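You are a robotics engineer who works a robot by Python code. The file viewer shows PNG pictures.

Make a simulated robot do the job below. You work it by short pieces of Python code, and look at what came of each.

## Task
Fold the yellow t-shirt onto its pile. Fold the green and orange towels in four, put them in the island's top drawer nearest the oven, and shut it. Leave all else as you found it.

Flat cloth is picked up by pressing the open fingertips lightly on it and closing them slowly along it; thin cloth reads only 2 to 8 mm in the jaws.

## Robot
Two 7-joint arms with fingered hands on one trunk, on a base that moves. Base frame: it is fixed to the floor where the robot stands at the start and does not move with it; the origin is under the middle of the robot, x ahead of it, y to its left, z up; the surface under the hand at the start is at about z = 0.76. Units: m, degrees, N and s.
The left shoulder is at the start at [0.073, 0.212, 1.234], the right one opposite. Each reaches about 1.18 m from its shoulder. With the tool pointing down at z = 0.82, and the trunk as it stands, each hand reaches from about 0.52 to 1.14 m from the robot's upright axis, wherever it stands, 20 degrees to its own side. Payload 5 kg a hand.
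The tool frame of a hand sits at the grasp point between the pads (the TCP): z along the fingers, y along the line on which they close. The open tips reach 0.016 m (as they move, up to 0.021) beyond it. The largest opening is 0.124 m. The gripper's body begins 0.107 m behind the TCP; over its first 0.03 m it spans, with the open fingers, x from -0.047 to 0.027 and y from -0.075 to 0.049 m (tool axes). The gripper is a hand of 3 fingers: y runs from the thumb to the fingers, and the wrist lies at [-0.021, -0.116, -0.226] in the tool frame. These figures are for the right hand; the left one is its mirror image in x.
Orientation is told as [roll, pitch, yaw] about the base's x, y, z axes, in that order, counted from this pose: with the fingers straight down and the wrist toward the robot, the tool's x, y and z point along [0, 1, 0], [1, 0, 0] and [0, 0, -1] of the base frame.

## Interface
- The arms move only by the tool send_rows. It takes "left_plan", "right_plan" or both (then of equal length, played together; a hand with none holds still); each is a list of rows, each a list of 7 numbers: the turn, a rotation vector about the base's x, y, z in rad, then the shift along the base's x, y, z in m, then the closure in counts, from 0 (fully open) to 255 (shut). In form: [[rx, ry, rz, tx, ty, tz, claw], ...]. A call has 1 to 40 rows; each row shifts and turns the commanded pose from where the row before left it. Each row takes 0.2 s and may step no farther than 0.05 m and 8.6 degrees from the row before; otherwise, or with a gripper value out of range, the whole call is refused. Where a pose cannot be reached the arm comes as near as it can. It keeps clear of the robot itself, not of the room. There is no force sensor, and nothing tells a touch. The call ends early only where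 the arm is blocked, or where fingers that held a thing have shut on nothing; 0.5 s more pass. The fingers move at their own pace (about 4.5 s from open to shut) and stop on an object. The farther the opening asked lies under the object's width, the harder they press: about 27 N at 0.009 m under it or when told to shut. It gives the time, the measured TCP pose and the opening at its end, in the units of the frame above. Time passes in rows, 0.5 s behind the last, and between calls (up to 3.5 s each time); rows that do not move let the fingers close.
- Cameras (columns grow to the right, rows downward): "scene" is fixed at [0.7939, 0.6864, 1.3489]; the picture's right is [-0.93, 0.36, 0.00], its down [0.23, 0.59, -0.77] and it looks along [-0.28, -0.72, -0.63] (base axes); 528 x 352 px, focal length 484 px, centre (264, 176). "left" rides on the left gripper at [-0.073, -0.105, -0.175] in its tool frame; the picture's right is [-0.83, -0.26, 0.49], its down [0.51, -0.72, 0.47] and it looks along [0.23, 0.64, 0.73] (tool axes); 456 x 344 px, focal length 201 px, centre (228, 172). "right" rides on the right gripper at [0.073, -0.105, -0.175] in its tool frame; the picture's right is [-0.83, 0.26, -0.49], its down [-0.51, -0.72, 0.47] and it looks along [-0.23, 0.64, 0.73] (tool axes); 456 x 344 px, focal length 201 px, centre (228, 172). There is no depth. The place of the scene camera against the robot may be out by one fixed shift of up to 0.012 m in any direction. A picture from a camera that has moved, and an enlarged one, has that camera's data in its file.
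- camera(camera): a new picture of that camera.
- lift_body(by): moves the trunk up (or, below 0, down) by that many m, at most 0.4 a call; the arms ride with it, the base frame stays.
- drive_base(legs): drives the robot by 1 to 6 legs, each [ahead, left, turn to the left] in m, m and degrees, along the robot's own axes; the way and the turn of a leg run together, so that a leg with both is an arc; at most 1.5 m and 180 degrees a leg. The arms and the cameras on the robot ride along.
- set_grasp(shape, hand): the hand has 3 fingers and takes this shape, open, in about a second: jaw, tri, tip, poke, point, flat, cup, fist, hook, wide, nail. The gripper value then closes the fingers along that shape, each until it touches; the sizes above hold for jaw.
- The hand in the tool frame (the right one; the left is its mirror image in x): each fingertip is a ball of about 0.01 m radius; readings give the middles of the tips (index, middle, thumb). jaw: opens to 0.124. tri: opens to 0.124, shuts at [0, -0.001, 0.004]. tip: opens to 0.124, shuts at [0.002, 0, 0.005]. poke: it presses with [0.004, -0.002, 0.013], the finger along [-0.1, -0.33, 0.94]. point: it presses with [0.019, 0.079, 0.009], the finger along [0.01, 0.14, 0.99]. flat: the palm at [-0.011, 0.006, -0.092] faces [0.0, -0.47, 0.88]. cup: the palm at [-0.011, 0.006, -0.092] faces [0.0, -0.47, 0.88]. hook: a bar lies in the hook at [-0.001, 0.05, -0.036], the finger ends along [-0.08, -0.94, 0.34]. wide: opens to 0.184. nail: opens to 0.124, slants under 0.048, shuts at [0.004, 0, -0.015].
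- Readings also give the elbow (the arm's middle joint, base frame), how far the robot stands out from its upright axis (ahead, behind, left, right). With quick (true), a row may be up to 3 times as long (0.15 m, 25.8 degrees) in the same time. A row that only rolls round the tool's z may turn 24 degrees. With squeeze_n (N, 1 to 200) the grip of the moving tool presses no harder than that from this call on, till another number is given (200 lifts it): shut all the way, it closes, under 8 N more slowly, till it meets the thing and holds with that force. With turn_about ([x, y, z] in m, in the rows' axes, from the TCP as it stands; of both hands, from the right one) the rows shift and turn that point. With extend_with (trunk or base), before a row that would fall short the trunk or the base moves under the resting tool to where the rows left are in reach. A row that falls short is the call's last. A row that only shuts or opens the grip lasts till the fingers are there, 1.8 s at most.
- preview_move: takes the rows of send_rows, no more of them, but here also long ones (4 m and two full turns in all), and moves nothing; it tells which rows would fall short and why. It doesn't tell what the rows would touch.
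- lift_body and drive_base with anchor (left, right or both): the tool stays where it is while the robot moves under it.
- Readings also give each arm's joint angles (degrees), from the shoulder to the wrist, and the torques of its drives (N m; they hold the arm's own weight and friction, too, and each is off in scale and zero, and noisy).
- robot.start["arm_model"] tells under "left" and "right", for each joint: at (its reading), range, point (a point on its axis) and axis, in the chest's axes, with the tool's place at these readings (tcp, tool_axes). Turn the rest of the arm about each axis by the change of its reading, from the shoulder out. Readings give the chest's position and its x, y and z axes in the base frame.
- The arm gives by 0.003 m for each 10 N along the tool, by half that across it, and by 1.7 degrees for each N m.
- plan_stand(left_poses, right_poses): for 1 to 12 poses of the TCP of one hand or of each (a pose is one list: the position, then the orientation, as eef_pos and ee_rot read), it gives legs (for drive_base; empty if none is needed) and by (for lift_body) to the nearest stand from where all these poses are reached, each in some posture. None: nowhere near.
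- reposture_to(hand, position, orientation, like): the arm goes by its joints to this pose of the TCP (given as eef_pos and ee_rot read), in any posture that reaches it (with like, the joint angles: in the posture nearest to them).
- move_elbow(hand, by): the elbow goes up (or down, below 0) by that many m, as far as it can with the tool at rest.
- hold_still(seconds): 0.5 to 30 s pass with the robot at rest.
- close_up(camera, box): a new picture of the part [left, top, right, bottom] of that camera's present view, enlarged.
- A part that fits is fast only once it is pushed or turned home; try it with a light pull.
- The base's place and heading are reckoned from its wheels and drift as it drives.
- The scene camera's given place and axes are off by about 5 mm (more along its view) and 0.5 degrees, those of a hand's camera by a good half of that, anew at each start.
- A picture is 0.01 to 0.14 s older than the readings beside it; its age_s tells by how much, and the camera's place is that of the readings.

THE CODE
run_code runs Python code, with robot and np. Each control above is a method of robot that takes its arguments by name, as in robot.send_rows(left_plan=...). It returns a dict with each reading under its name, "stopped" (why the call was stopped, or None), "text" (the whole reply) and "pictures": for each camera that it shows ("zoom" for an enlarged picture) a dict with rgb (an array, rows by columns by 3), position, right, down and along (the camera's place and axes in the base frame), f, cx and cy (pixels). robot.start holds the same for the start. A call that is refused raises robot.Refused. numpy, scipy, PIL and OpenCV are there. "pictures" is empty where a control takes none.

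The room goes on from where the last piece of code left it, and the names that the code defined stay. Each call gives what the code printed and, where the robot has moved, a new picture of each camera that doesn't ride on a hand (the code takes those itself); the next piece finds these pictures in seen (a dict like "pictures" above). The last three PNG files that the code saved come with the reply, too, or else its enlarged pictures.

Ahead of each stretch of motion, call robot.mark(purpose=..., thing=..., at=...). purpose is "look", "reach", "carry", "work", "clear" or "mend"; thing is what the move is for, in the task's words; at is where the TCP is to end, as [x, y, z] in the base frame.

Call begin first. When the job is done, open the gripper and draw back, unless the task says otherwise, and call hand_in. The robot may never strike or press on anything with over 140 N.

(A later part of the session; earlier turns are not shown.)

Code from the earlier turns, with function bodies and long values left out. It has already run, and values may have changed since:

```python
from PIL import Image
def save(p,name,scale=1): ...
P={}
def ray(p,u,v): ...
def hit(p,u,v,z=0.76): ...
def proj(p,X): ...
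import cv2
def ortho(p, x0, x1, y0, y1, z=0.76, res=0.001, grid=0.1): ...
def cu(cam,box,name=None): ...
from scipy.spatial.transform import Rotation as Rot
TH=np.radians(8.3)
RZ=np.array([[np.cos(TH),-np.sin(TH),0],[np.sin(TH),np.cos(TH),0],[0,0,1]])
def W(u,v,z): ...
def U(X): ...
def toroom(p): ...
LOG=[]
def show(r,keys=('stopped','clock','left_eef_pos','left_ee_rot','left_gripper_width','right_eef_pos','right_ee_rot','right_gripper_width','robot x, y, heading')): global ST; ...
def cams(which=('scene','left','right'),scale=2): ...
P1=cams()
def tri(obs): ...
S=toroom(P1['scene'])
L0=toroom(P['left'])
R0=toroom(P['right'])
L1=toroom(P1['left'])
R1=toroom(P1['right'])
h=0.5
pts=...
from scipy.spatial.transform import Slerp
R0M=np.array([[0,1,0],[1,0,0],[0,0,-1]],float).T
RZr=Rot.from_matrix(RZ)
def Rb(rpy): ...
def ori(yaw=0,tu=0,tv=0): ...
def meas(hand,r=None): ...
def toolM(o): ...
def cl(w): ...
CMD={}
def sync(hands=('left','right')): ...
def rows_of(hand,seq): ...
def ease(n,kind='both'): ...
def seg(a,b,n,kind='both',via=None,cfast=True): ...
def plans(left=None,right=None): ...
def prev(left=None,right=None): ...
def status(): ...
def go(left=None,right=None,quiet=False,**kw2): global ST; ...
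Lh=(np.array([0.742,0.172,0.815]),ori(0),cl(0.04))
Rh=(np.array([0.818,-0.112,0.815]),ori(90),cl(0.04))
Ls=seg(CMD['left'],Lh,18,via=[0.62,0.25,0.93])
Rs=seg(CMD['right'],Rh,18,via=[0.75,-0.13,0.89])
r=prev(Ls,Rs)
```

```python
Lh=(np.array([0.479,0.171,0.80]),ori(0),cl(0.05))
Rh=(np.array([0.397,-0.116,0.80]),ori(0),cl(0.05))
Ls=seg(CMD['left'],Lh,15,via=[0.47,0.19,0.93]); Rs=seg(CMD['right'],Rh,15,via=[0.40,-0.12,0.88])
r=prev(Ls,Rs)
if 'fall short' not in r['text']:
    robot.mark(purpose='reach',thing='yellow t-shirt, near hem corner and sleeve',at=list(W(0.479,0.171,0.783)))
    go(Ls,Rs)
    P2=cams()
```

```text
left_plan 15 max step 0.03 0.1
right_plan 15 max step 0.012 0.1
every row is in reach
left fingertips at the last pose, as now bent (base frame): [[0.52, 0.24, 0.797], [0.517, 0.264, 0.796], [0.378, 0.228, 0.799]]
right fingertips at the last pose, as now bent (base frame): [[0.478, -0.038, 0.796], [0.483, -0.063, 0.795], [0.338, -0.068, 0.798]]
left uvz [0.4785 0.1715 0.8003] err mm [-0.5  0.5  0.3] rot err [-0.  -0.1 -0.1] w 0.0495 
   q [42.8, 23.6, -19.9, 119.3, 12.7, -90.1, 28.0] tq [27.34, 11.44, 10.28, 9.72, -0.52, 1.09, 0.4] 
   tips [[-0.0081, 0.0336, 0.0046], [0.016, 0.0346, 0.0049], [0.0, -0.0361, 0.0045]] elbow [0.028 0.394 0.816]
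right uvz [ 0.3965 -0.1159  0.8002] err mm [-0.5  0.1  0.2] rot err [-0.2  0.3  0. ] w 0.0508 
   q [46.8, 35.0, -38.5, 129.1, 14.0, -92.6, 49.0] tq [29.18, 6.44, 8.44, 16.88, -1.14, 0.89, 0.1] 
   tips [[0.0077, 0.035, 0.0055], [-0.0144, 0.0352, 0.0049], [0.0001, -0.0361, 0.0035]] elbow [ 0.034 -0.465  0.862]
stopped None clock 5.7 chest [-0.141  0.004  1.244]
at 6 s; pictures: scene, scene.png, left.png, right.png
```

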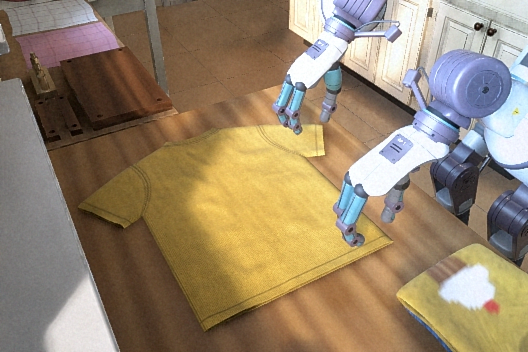

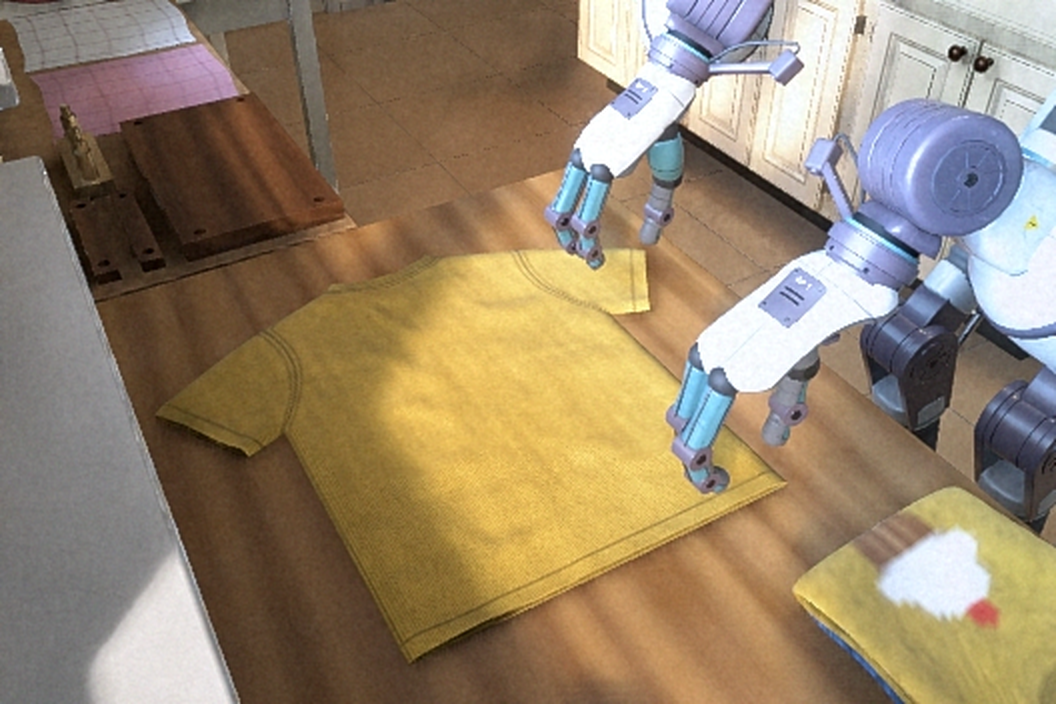

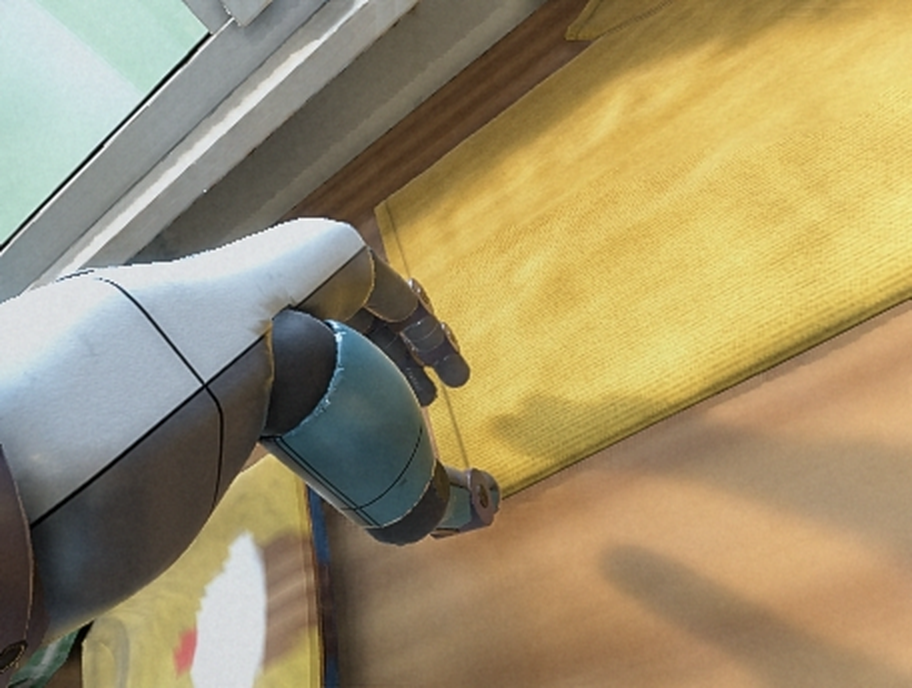

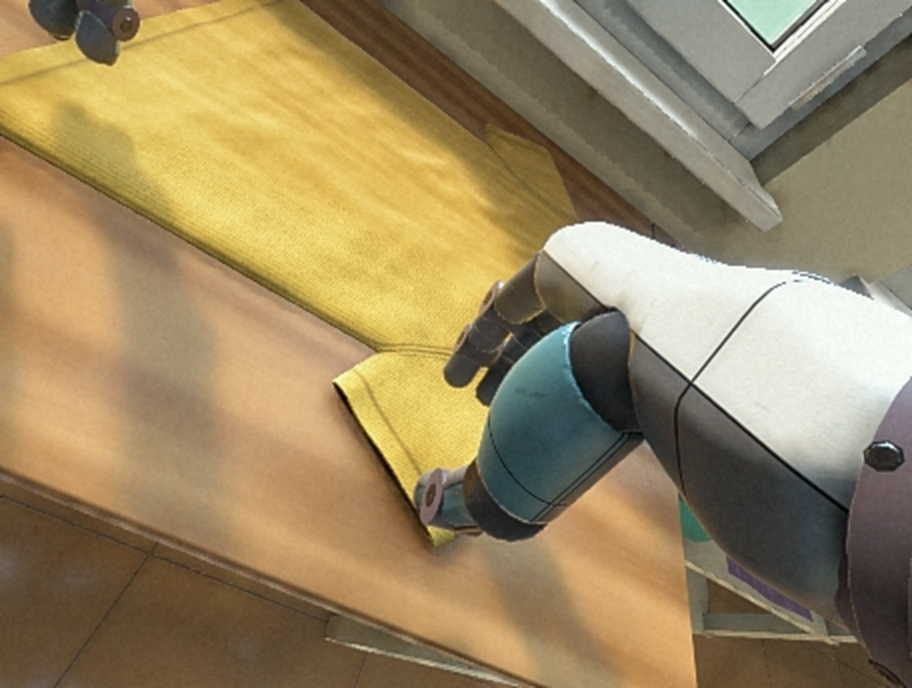

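```python
def tips(hand,r=None):
    r=r or ST; p,o=meas(hand,r); M=toolM(o)
    return [p+M@np.array(t) for t in r[hand+'_fingertips']]
def orthomark(p,x0,x1,y0,y1,z,res=0.0005,grid=0.02,marks=()):
    im=ortho(p,x0,x1,y0,y1,z=z,res=res,grid=grid)
    for m in marks:
        cv2.circle(im,(int((y1-m[1])/res),int((x1-m[0])/res)),4,(255,0,0),-1)
    return im
L2=toroom(P2['left']); R2=toroom(P2['right'])
a=orthomark(L2,0.38,0.62,0.04,0.30,0.767,marks=tips('left')); b=orthomark(R2,0.30,0.54,-0.24,0.02,0.767,marks=tips('right'))
Image.fromarray(np.hstack([a[:480,:520],b[:480,:520]])).save('a.png')
def overlay(p,pts,name,rad=0.01,scale=2):
    im=cv2.resize(p['rgb'],None,fx=scale,fy=scale,interpolation=cv2.INTER_CUBIC)
    for X in pts:
        uv=proj(p,X)*scale; d=(np.array(X)-p['position'])@p['along']
        cv2.circle(im,(int(uv[0]),int(uv[1])),max(2,int(rad*p['f']/d*scale)),(255,0,0),1)
    Image.fromarray(im).save(name)
z=toroom(cu('scene',[260,90,420,270]))
overlay(z,tips('left')+tips('right'),'b.png')
print(tri([(S,786*h,484*h),(L1,843*h,347*h)]))
print(tri([(S,649*h,311*h),(R1,157*h,514*h),(R2,333*h,382*h)]))
print(tri([(R1,157*h,514*h),(R2,333*h,382*h)]))
print(tri([(R1,217*h,472*h),(R2,377*h,351*h)]))
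print(tri([(L0,630*h,330*h),(L1,614*h,156*h),(L2,375*h,210*h)]))
```

```text
(array([0.4445733 , 0.19991558, 0.77547974]), [[-0.6, -0.8], [-1.0, 0.8]])
(array([ 0.40408545, -0.04883131,  0.76831958]), [[-0.3, 0.3], [-1.6, 1.5], [1.1, -1.0]])
(array([ 0.40681948, -0.04841526,  0.76014457]), [[0.1, 0.1], [-0.1, -0.2]])
(array([ 0.44116764, -0.06289882,  0.75940301]), [[-0.1, -0.1], [0.1, 0.1]])
(array([0.77503954, 0.19606175, 0.77446225]), [[0.9, -0.3], [-0.6, 1.1], [-0.2, -0.9]])
at 6 s; pictures: a.png, b.png
```

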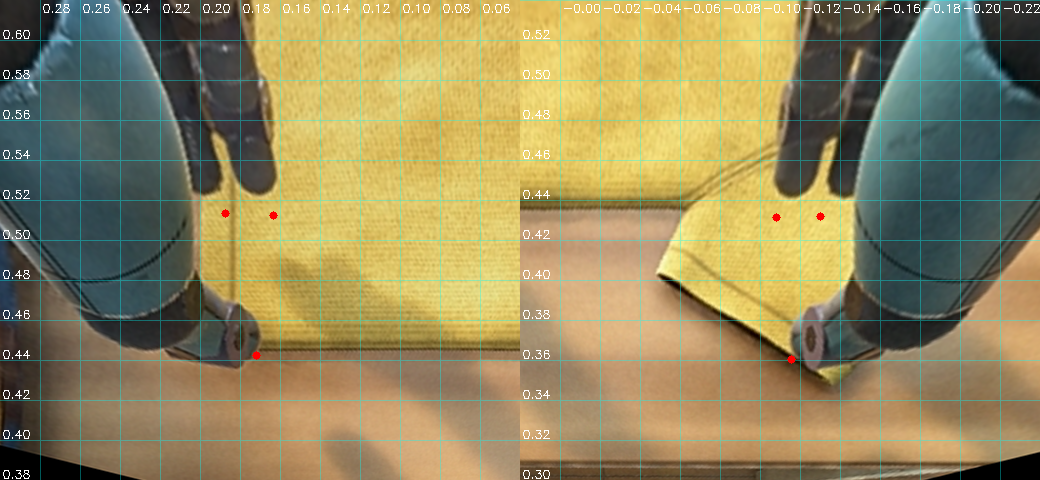

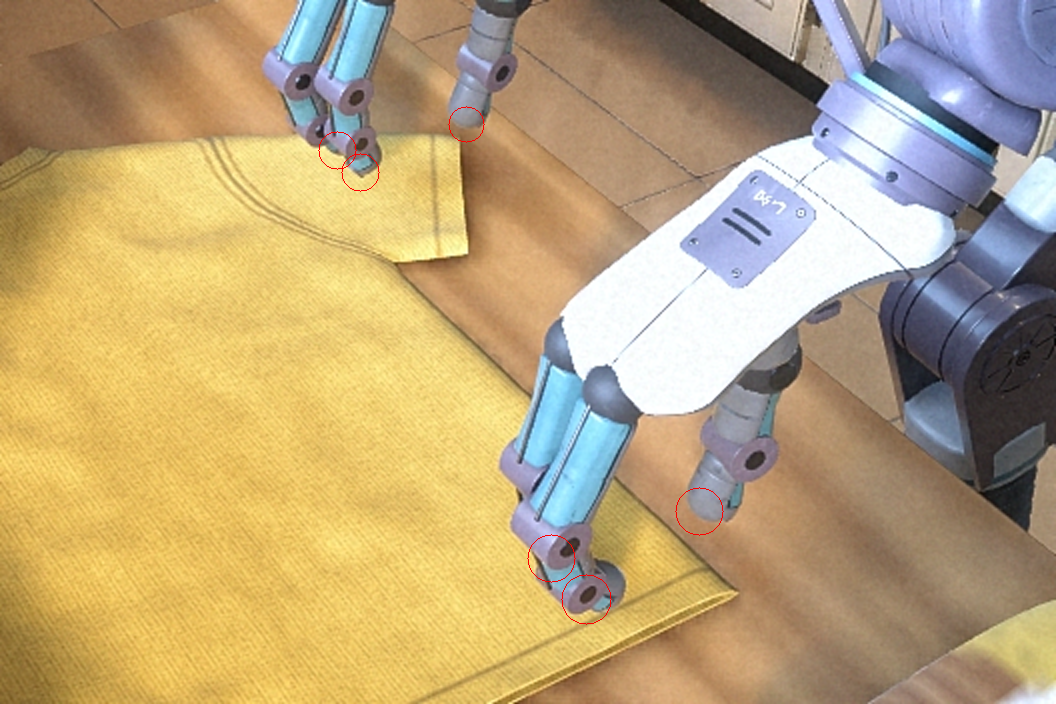

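```python
Lg=(np.array([0.486,0.171,0.778]),ori(0),cl(0.05))
Rg=(np.array([0.402,-0.119,0.778]),ori(0),cl(0.05))
go(seg(CMD['left'],Lg,4,'out'),seg(CMD['right'],Rg,4,'out'))
z=cu('scene',[260,90,420,270]); save(z,'a.png',2)
```

```text
left uvz [0.4857 0.1709 0.7807] err mm [-0.3 -0.1  2.7] rot err [-0.1 -0.4 -0.2] w 0.0495 
   q [42.0, 23.3, -20.3, 117.1, 11.9, -87.0, 27.8] tq [25.01, 11.79, 9.27, 8.26, -0.55, 0.73, 0.37] 
   tips [[-0.0092, 0.0322, 0.0051], [0.0164, 0.0336, 0.0042], [0.0, -0.0361, 0.0045]] elbow [0.023 0.392 0.813]
right uvz [ 0.4012 -0.119   0.7781] err mm [-0.8  0.   0.1] rot err [-0.2  0.3  0. ] w 0.0508 
   q [45.5, 35.2, -38.8, 126.9, 12.9, -89.5, 48.7] tq [28.24, 6.79, 9.03, 18.65, -1.15, 0.89, 0.18] 
   tips [[0.0077, 0.035, 0.0055], [-0.0144, 0.0352, 0.0049], [0.0001, -0.0361, 0.0035]] elbow [ 0.026 -0.467  0.859]
stopped None clock 7.0 chest [-0.141  0.003  1.244]
at 7 s; pictures: scene, a.png
```

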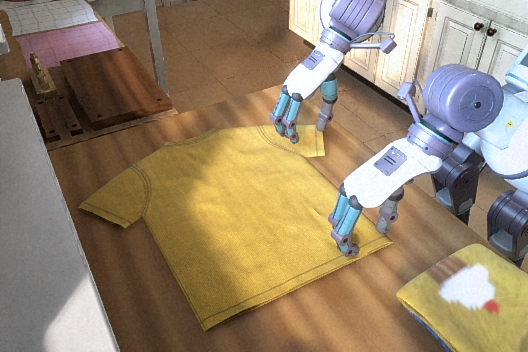

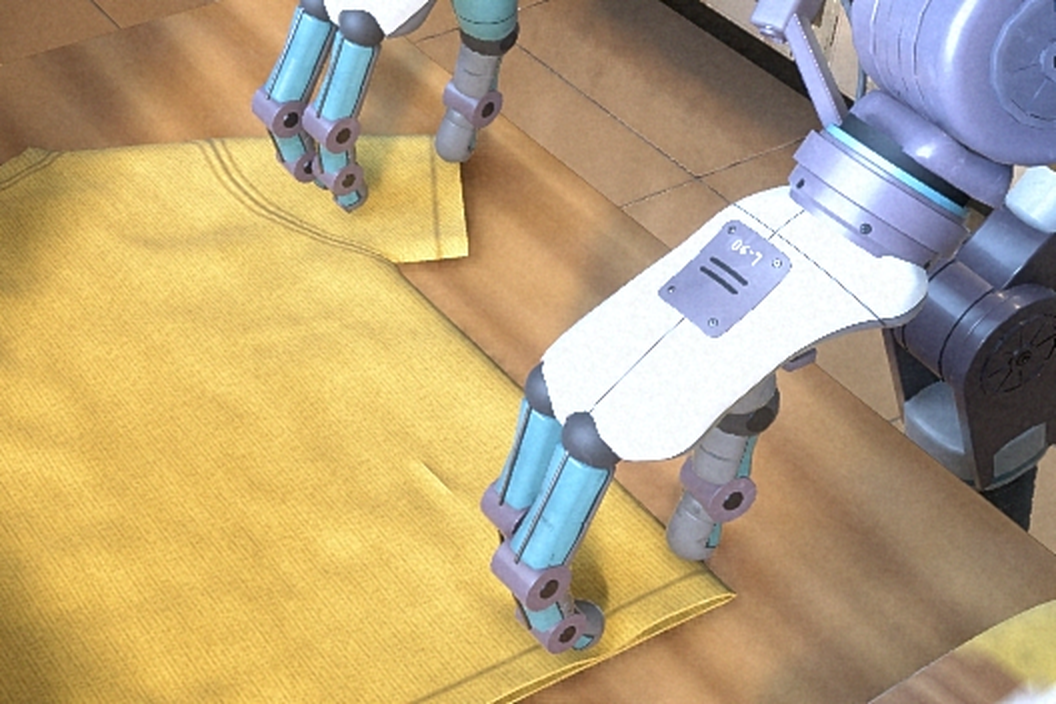

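```python
Rg=(np.array([0.402,-0.119,0.773]),ori(0),cl(0.05))
go(None,seg(CMD['right'],Rg,1,'lin'))
z=cu('scene',[260,90,420,270]); save(z,'a.png',2)
```

```text
left uvz [0.4856 0.1709 0.7808] err mm [-0.4 -0.1  2.8] rot err [-0.  -0.5 -0.2] w 0.0498 
   q [42.0, 23.3, -20.3, 117.2, 11.9, -87.0, 27.8] tq [25.95, 11.7, 8.92, 8.3, -0.57, 0.56, 0.35] 
   tips [[-0.0079, 0.0344, 0.0058], [0.0156, 0.0336, 0.0055], [0.0, -0.0361, 0.0045]] elbow [0.023 0.392 0.813]
right uvz [ 0.401  -0.1189  0.7746] err mm [-1.   0.1  1.6] rot err [-0.2  0.3  0. ] w 0.0508 
   q [45.2, 35.2, -38.9, 126.7, 12.7, -89.1, 48.8] tq [27.08, 5.76, 7.62, 16.19, -0.73, 0.6, -0.08] 
   tips [[0.0077, 0.035, 0.0055], [-0.0144, 0.0352, 0.0049], [0.0001, -0.0361, 0.0035]] elbow [ 0.024 -0.466  0.858]
stopped None clock 7.5 chest [-0.141  0.003  1.244]
at 8 s; pictures: scene, a.png
```

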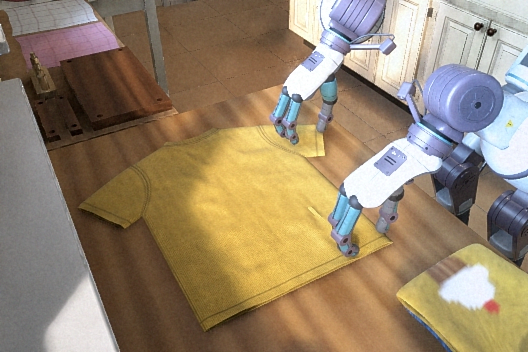

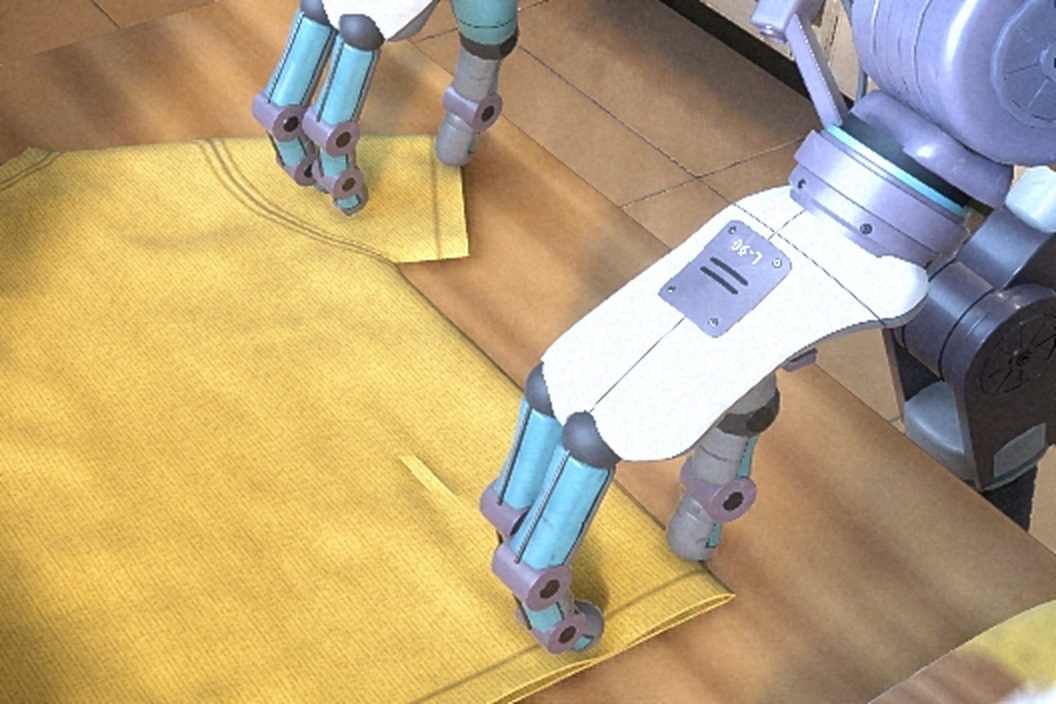

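```python
robot.mark(purpose='reach',thing='yellow t-shirt, pinch the near edge',at=list(W(0.504,0.171,0.779)))
Lc=(np.array([0.504,0.171,0.779]),ori(0),255)
Rc=(np.array([0.420,-0.119,0.773]),ori(0),255)
Ls=seg(CMD['left'],Lc,10,'lin',cfast=False); Rs=seg(CMD['right'],Rc,10,'lin',cfast=False)
go(Ls+[Lc],Rs+[Rc])
z=cu('scene',[260,90,420,270]); save(z,'a.png',2)
P3=cams(('left','right'))
```

```text
left uvz [0.5037 0.1711 0.7804] err mm [-0.3  0.1  1.4] rot err [-0.  -0.2 -0.1] w 0.0053 
   q [43.9, 22.7, -20.4, 114.5, 12.3, -86.7, 27.1] tq [28.12, 10.9, 9.73, 9.58, -0.56, 0.95, 0.36] 
   tips [[-0.0089, 0.0102, 0.0037], [0.0148, 0.0073, 0.0021], [-0.0007, -0.009, 0.002]] elbow [0.037 0.387 0.816]
right uvz [ 0.4195 -0.1183  0.7738] err mm [-0.5  0.7  0.8] rot err [-0.2  0.3  0. ] w 0.0053 
   q [46.7, 34.2, -38.7, 124.4, 13.3, -88.5, 47.8] tq [28.39, 5.73, 8.04, 17.7, -1.02, 0.89, -0.01] 
   tips [[0.0083, 0.009, 0.003], [-0.0158, 0.0082, 0.0031], [0.0001, -0.0022, -0.0009]] elbow [ 0.034 -0.46   0.858]
stopped None clock 10.2 chest [-0.141  0.004  1.244]
at 11 s; pictures: scene, a.png, left.png, right.png
```

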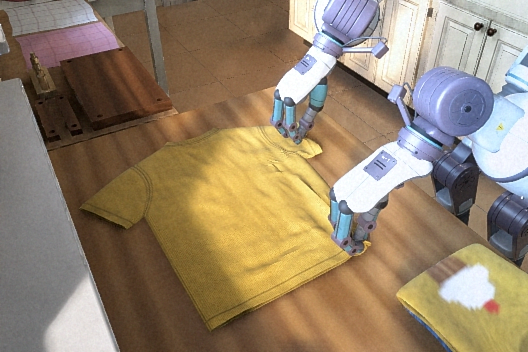

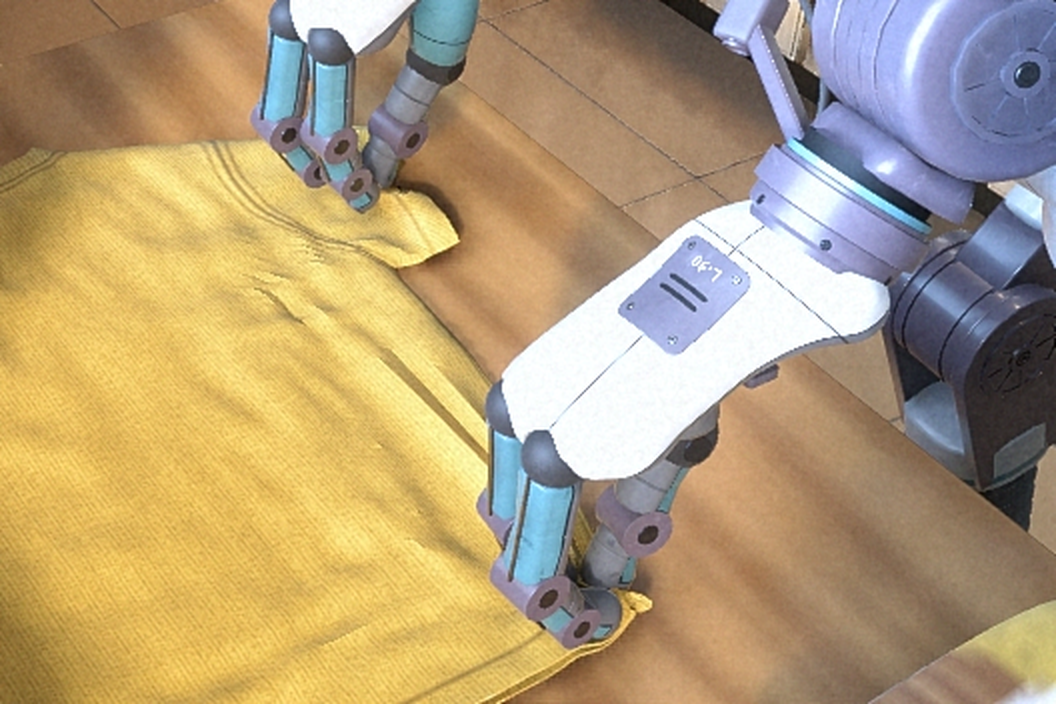

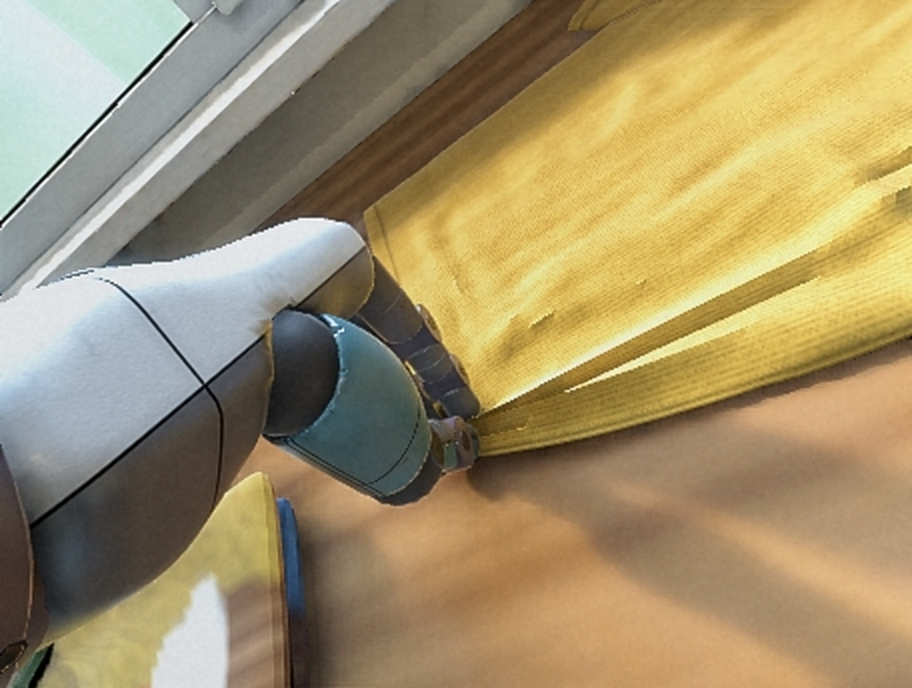

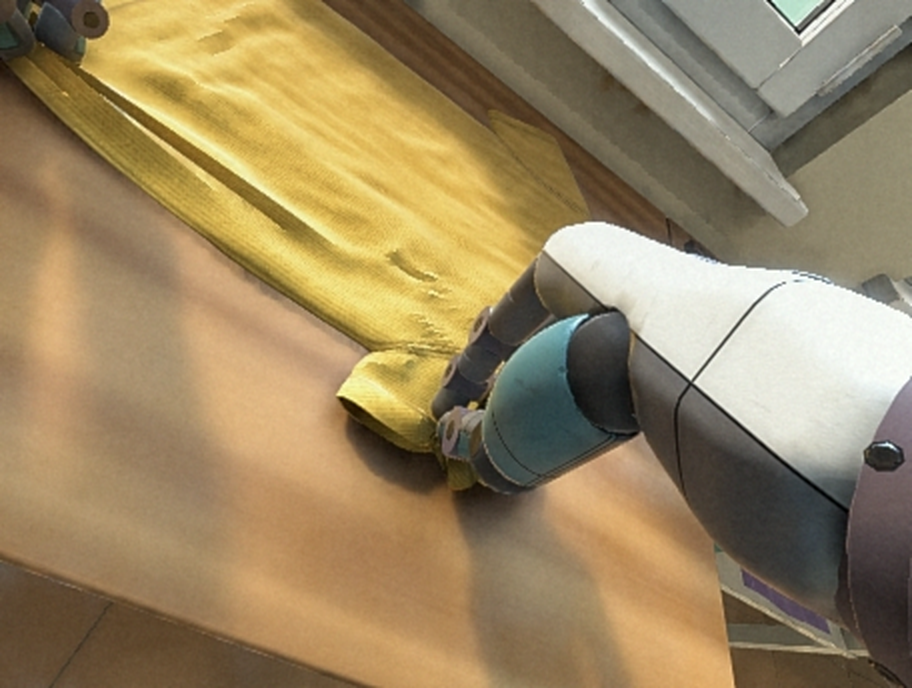

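```python
z=cu('scene',[320,215,390,275]); save(z,'a.png',2)
z=cu('right',[0,0,76,57]); save(z,'b.png',2)
z=cu('right',[160,170,260,250]); save(z,'c.png',2)
```

```text
at 11 s; pictures: a.png, b.png, c.png
```

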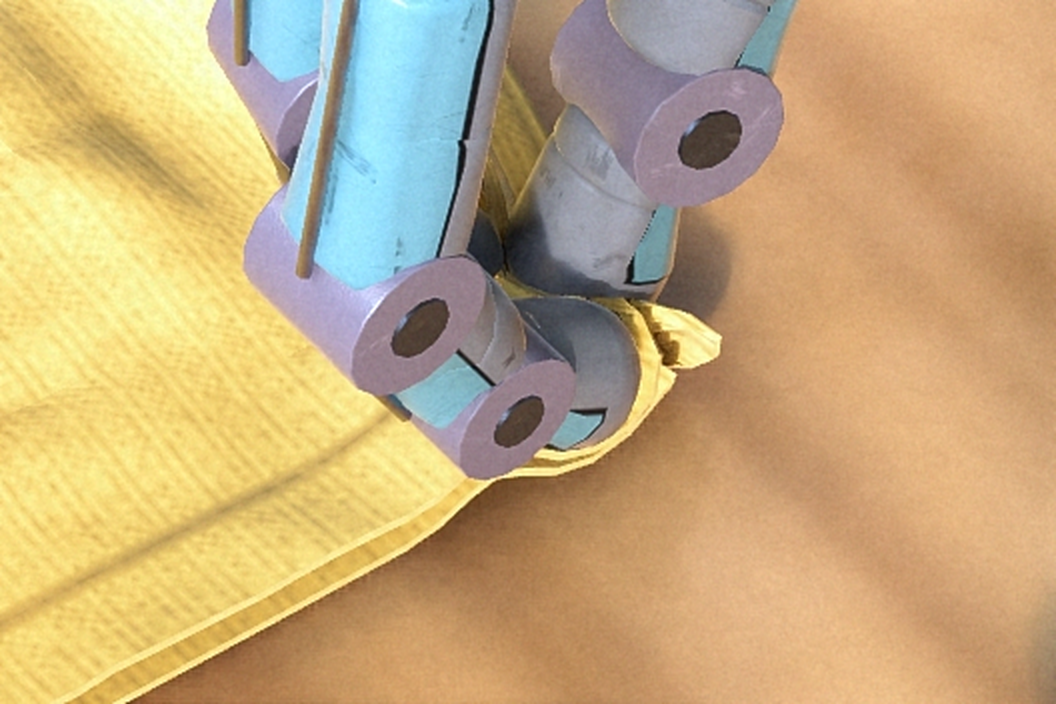

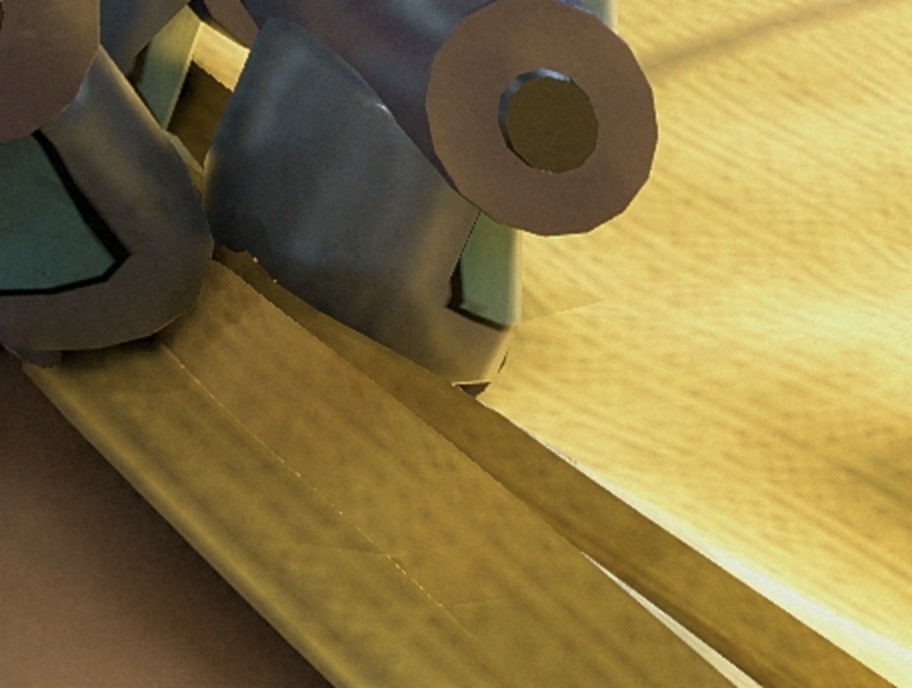

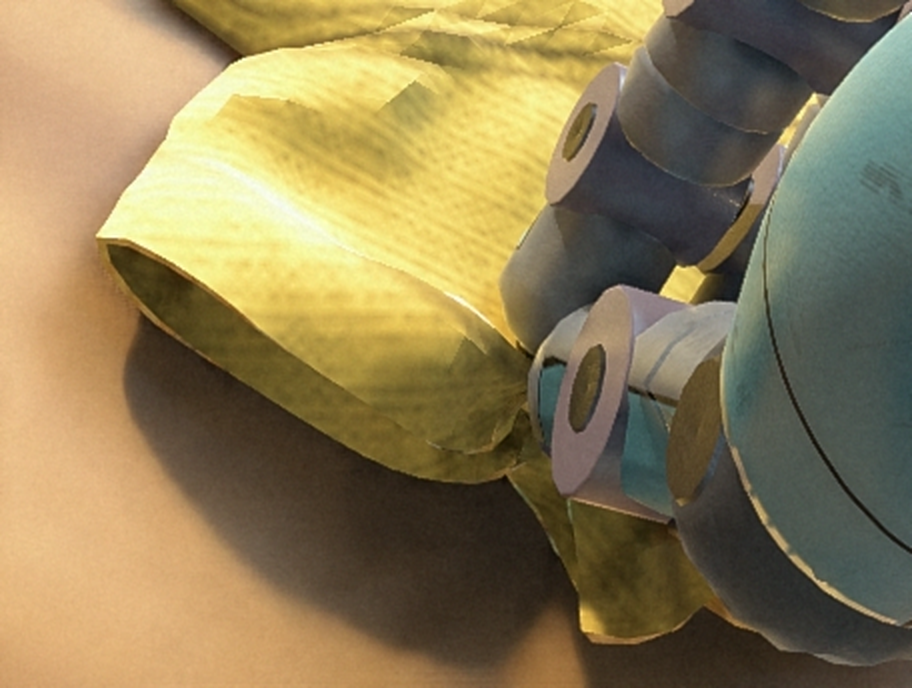

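```python
Le=(np.array([0.550,0.171,0.797]),ori(0,-28),255)
Re=(np.array([0.612,-0.119,0.797]),ori(0,-28),255)
Ls=seg(CMD['left'],Le,13,via=[[0.500,0.171,0.815],[0.535,0.171,0.822]]); Rs=seg(CMD['right'],Re,13,via=[[0.435,-0.119,0.87],[0.585,-0.119,0.875]])
r=prev(Ls,Rs)
if 'fall short' not in r['text']:
    robot.mark(purpose='work',thing='yellow t-shirt, fold the near side in',at=list(W(*Re[0])))
    go(Ls,Rs)
    P3=cams()
```

```text
left_plan 13 max step 0.006 2.8
right_plan 13 max step 0.026 2.8
every row is in reach
left fingertips at the last pose, as now bent (base frame): [[0.527, 0.238, 0.789], [0.522, 0.265, 0.792], [0.511, 0.247, 0.8]]
right fingertips at the last pose, as now bent (base frame): [[0.628, -0.02, 0.789], [0.631, -0.043, 0.791], [0.621, -0.029, 0.798]]
left uvz [0.5497 0.1711 0.7978] err mm [-0.3  0.1  0.8] rot err [-0.2 -0.3 -0. ] w 0.002 
   q [62.6, 16.6, -20.9, 90.6, 24.8, -108.8, 21.7] tq [40.83, 8.66, 9.56, 10.0, -0.2, 0.31, 0.34] 
   tips [[-0.0117, 0.0085, 0.0052], [0.0149, 0.0063, 0.003], [-0.0007, -0.0074, 0.0028]] elbow [0.172 0.338 0.875]
right uvz [ 0.6117 -0.1182  0.7972] err mm [-0.3  0.8  0.2] rot err [-0.   0.1  0.1] w 0.0022 
   q [75.1, 18.1, -37.3, 76.9, 35.5, -99.8, 29.4] tq [51.95, 1.91, 9.59, 17.11, -0.05, 0.44, -0.03] 
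   tips [[0.0063, 0.009, 0.0039], [-0.0155, 0.007, 0.0035], [0.0004, -0.0014, 0.0]] elbow [ 0.235 -0.338  0.944]
stopped None clock 14.1 chest [-0.141  0.003  1.244]
at 15 s; pictures: scene, scene.png, left.png, right.png
```

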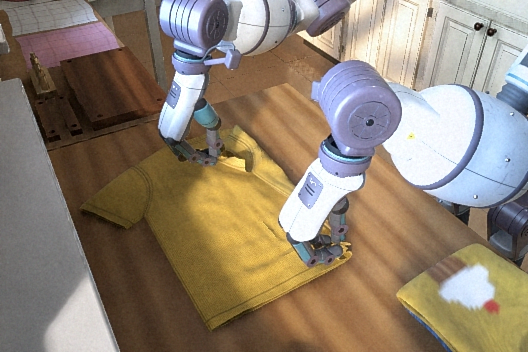

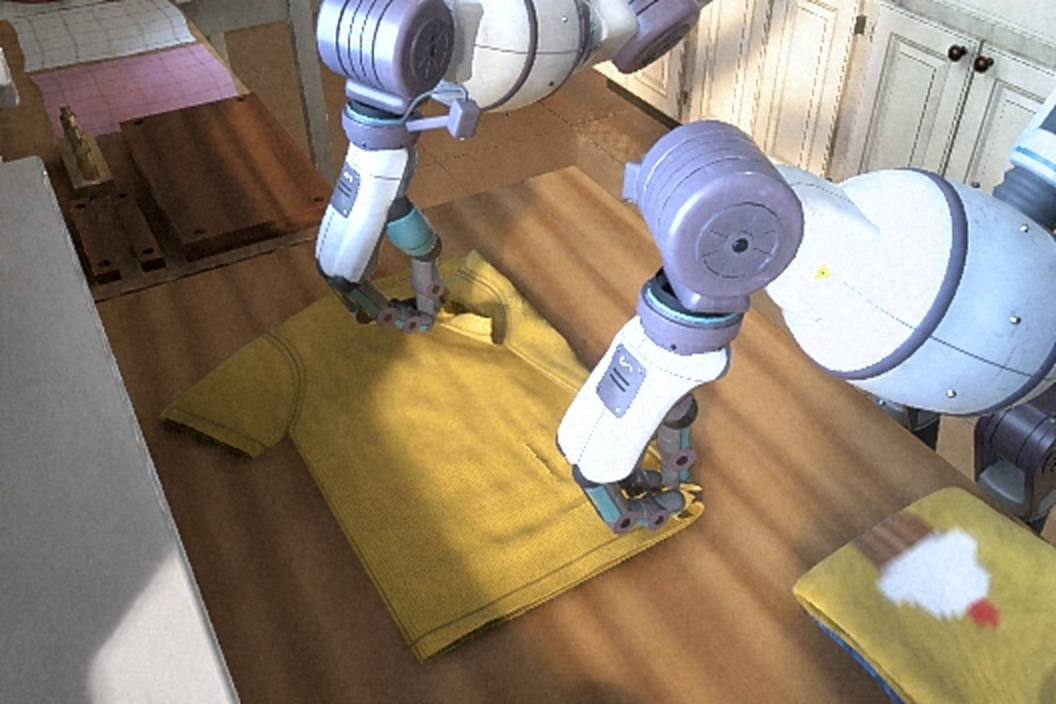

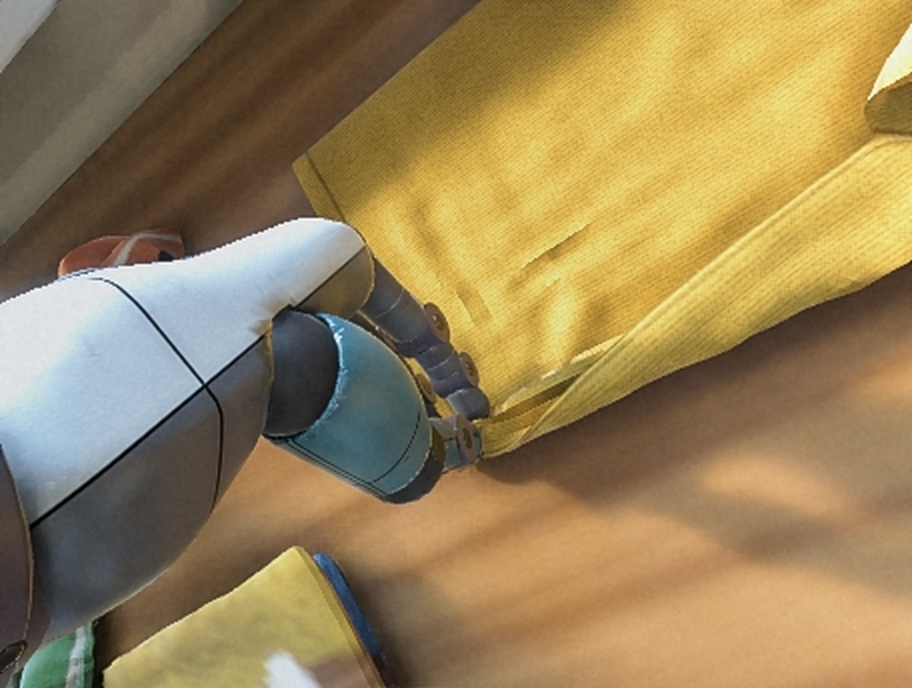

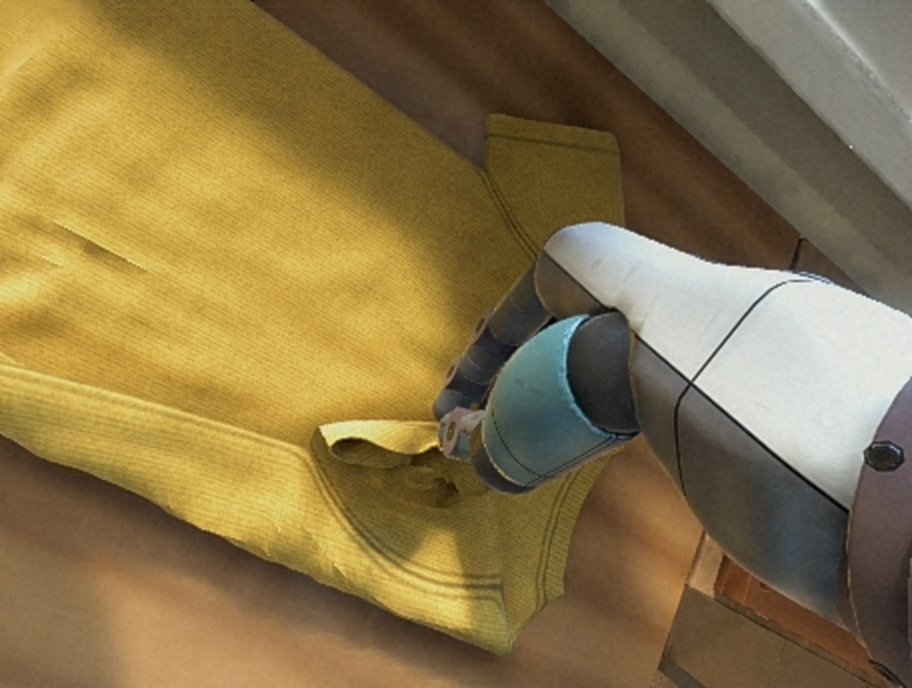

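```python
def orthos(Pd,box,z=0.768,res=0.001,grid=0.05,names=None,stack=True):
    ims=[ortho(toroom(Pd[c]),*box,z=z,res=res,grid=grid) for c in (names or Pd)]
    for i,im in enumerate(ims): Image.fromarray(im).save('o%d.png'%i)
orthos(P3,(0.42,0.92,-0.32,0.28),z=0.77,res=0.0007)
```

```text
at 15 s; pictures: o0.png, o1.png, o2.png
```

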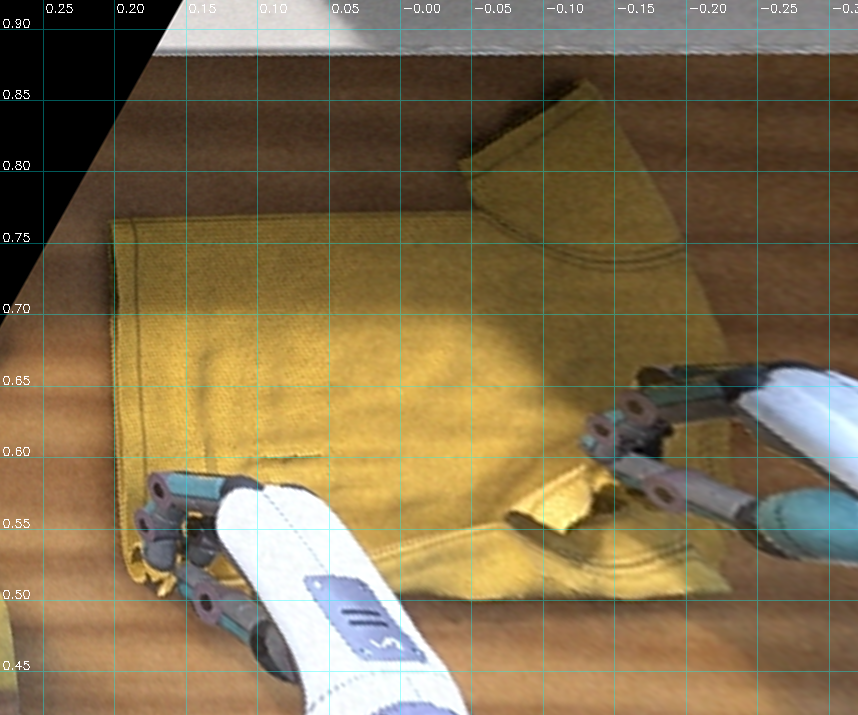

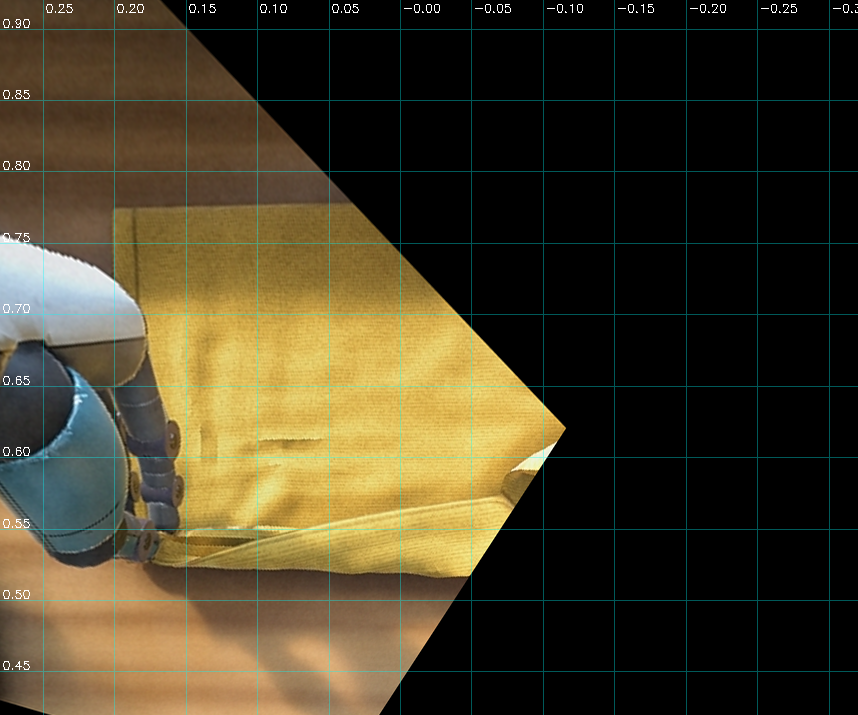

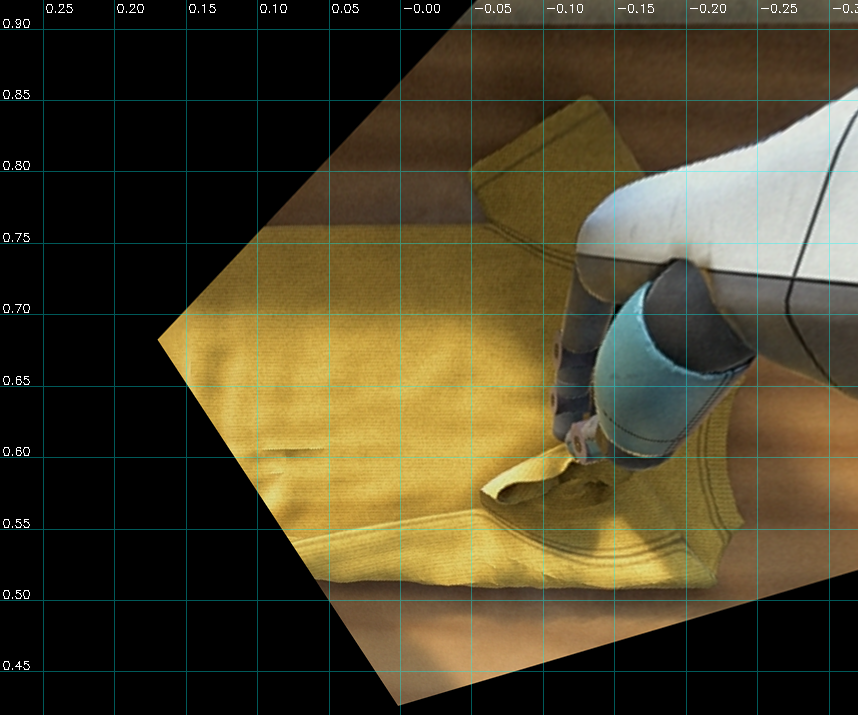

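```python
def chain(start,keys):
    out=[]; a=start
    for k in keys:
        b=(np.array(k[0],float),k[1],k[2]); n=k[3]; kind=k[4] if len(k)>4 else 'lin'; via=k[5] if len(k)>5 else None
        out+=seg(a,b,n,kind,via=via); a=b
    return out
Ls=chain(CMD['left'],[([0.562,0.171,0.796],ori(0,-22),255,3),([0.577,0.171,0.796],ori(0,-12),cl(0.03),6),([0.630,0.171,0.796],ori(0,-3),cl(0.03),5),([0.66,0.171,0.86],ori(0,0),cl(0.03),5,'out',[0.66,0.171,0.80])])
Rs=chain(CMD['right'],[([0.633,-0.119,0.792],ori(0,-22),255,3),([0.648,-0.119,0.790],ori(0,-12),cl(0.03),6),([0.700,-0.119,0.790],ori(0,-3),cl(0.03),5),([0.725,-0.119,0.86],ori(0,0),cl(0.03),5,'out',[0.725,-0.119,0.795])])
r=prev(Ls,Rs)
if 'fall short' not in r['text']:
    robot.mark(purpose='work',thing='yellow t-shirt, lay the near side flat and let go',at=list(W(0.725,-0.119,0.86)))
    go(Ls,Rs)
    P4=cams()
```

```text
left_plan 19 max step 0.018 2.0
right_plan 19 max step 0.019 2.0
every row is in reach
left fingertips at the last pose, as now bent (base frame): [[0.638, 0.254, 0.856], [0.632, 0.281, 0.858], [0.621, 0.263, 0.859]]
right fingertips at the last pose, as now bent (base frame): [[0.743, -0.004, 0.856], [0.744, -0.026, 0.857], [0.733, -0.013, 0.86]]
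left uvz [0.66   0.172  0.8607] err mm [0.  1.  0.7] rot err [ 0.1  0.2 -0.1] w 0.0301 
   q [64.1, 17.2, -20.8, 93.4, 15.8, -87.1, 21.1] tq [41.92, 7.41, 9.85, 9.98, -0.36, 1.02, 0.41] 
   tips [[-0.0095, 0.026, 0.0051], [0.0152, 0.0252, 0.0054], [-0.0001, -0.0258, 0.0043]] elbow [0.181 0.343 0.885]
right uvz [ 0.7248 -0.1186  0.8609] err mm [-0.2  0.4  0.9] rot err [-0.2  0.   0. ] w 0.0304 
   q [76.5, 19.1, -37.4, 80.0, 22.9, -79.0, 30.8] tq [54.42, 0.71, 9.38, 18.03, -0.54, 0.94, 0.0] 
   tips [[0.0093, 0.0256, 0.0054], [-0.0145, 0.0247, 0.0042], [-0.0002, -0.0258, 0.0037]] elbow [ 0.24  -0.346  0.955]
stopped None clock 18.8 chest [-0.141  0.003  1.244]
at 19 s; pictures: scene, scene.png, left.png, right.png
```

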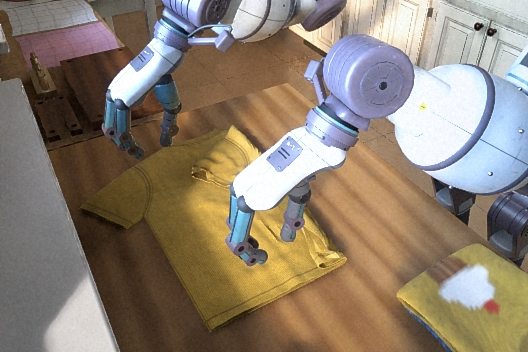

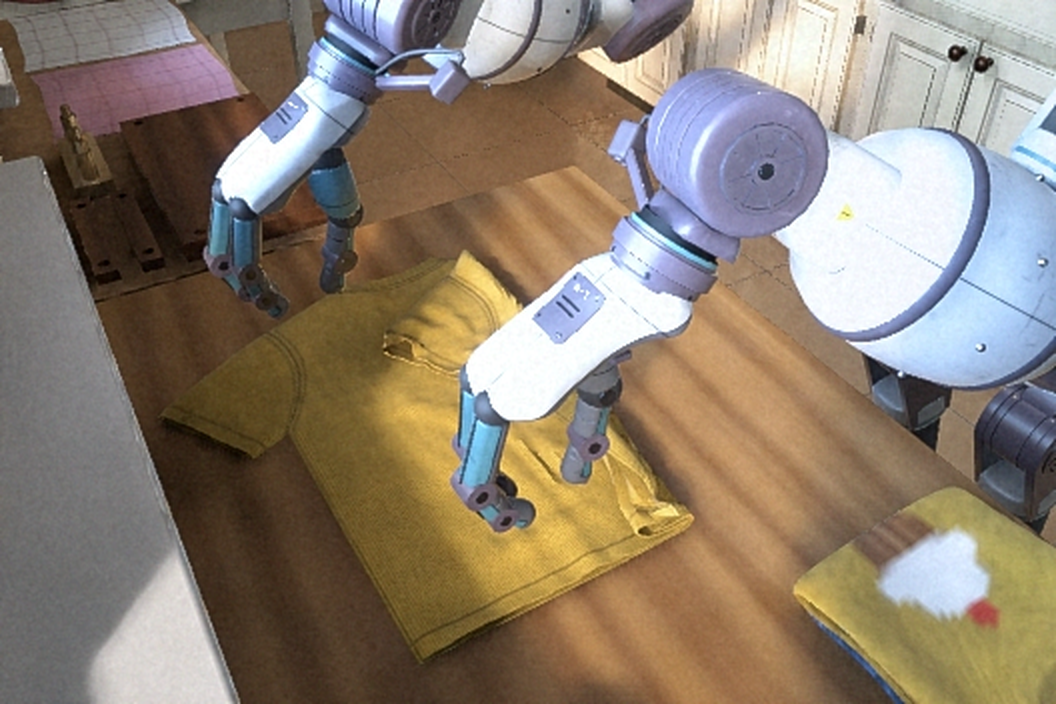

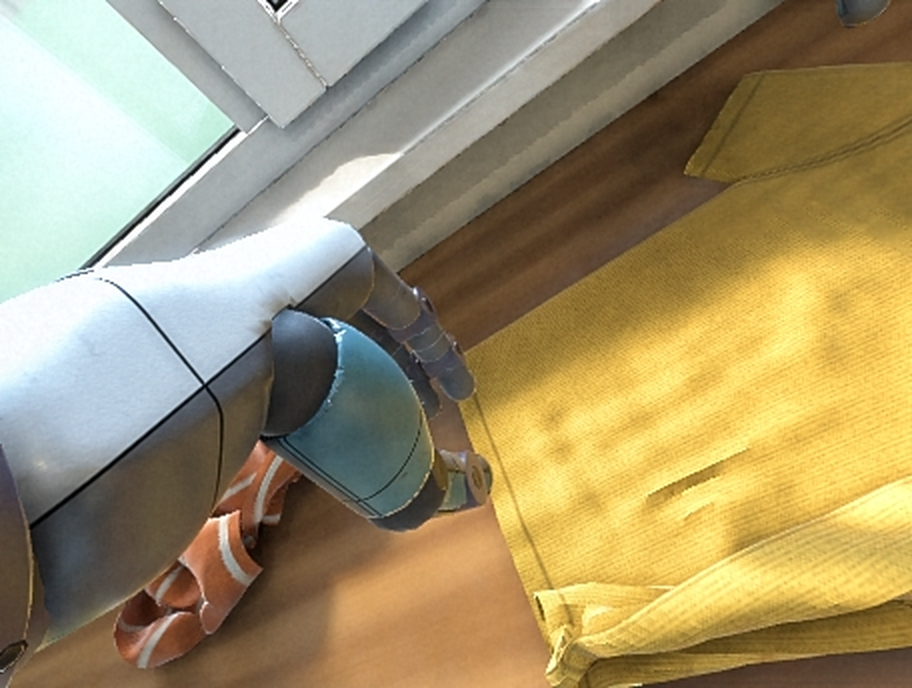

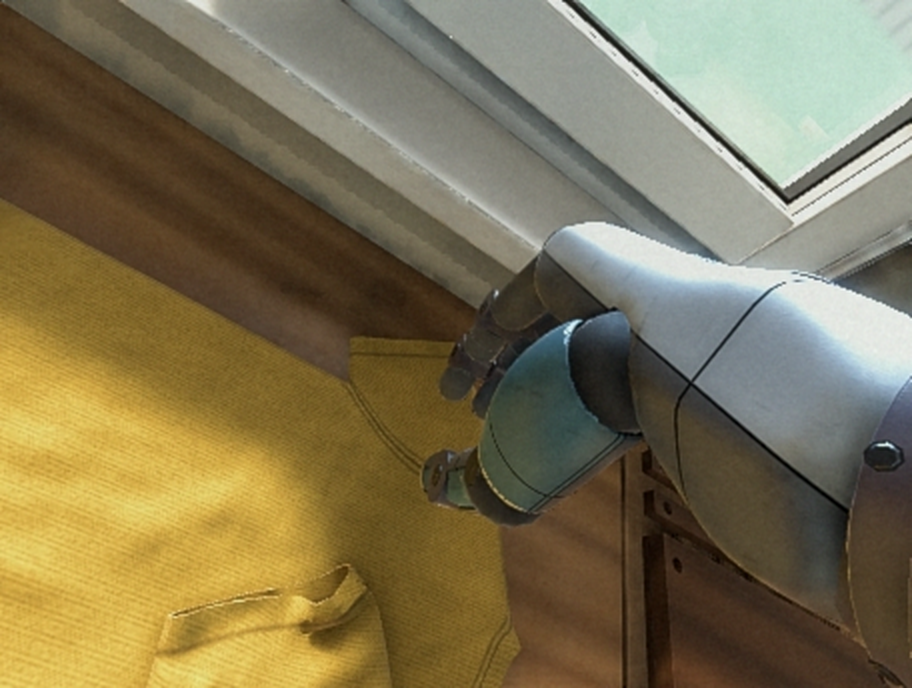

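```python
z=cu('scene',[280,205,370,285]); save(z,'a.png',2)
z=cu('left',[240,230,420,344]); save(z,'b.png',2)
z=toroom(cu('scene',[60,110,400,340]))
Image.fromarray(ortho(z,0.42,0.92,-0.32,0.28,z=0.77,res=0.0007,grid=0.05)).save('c.png')
```

```text
at 19 s; pictures: a.png, b.png, c.png
```

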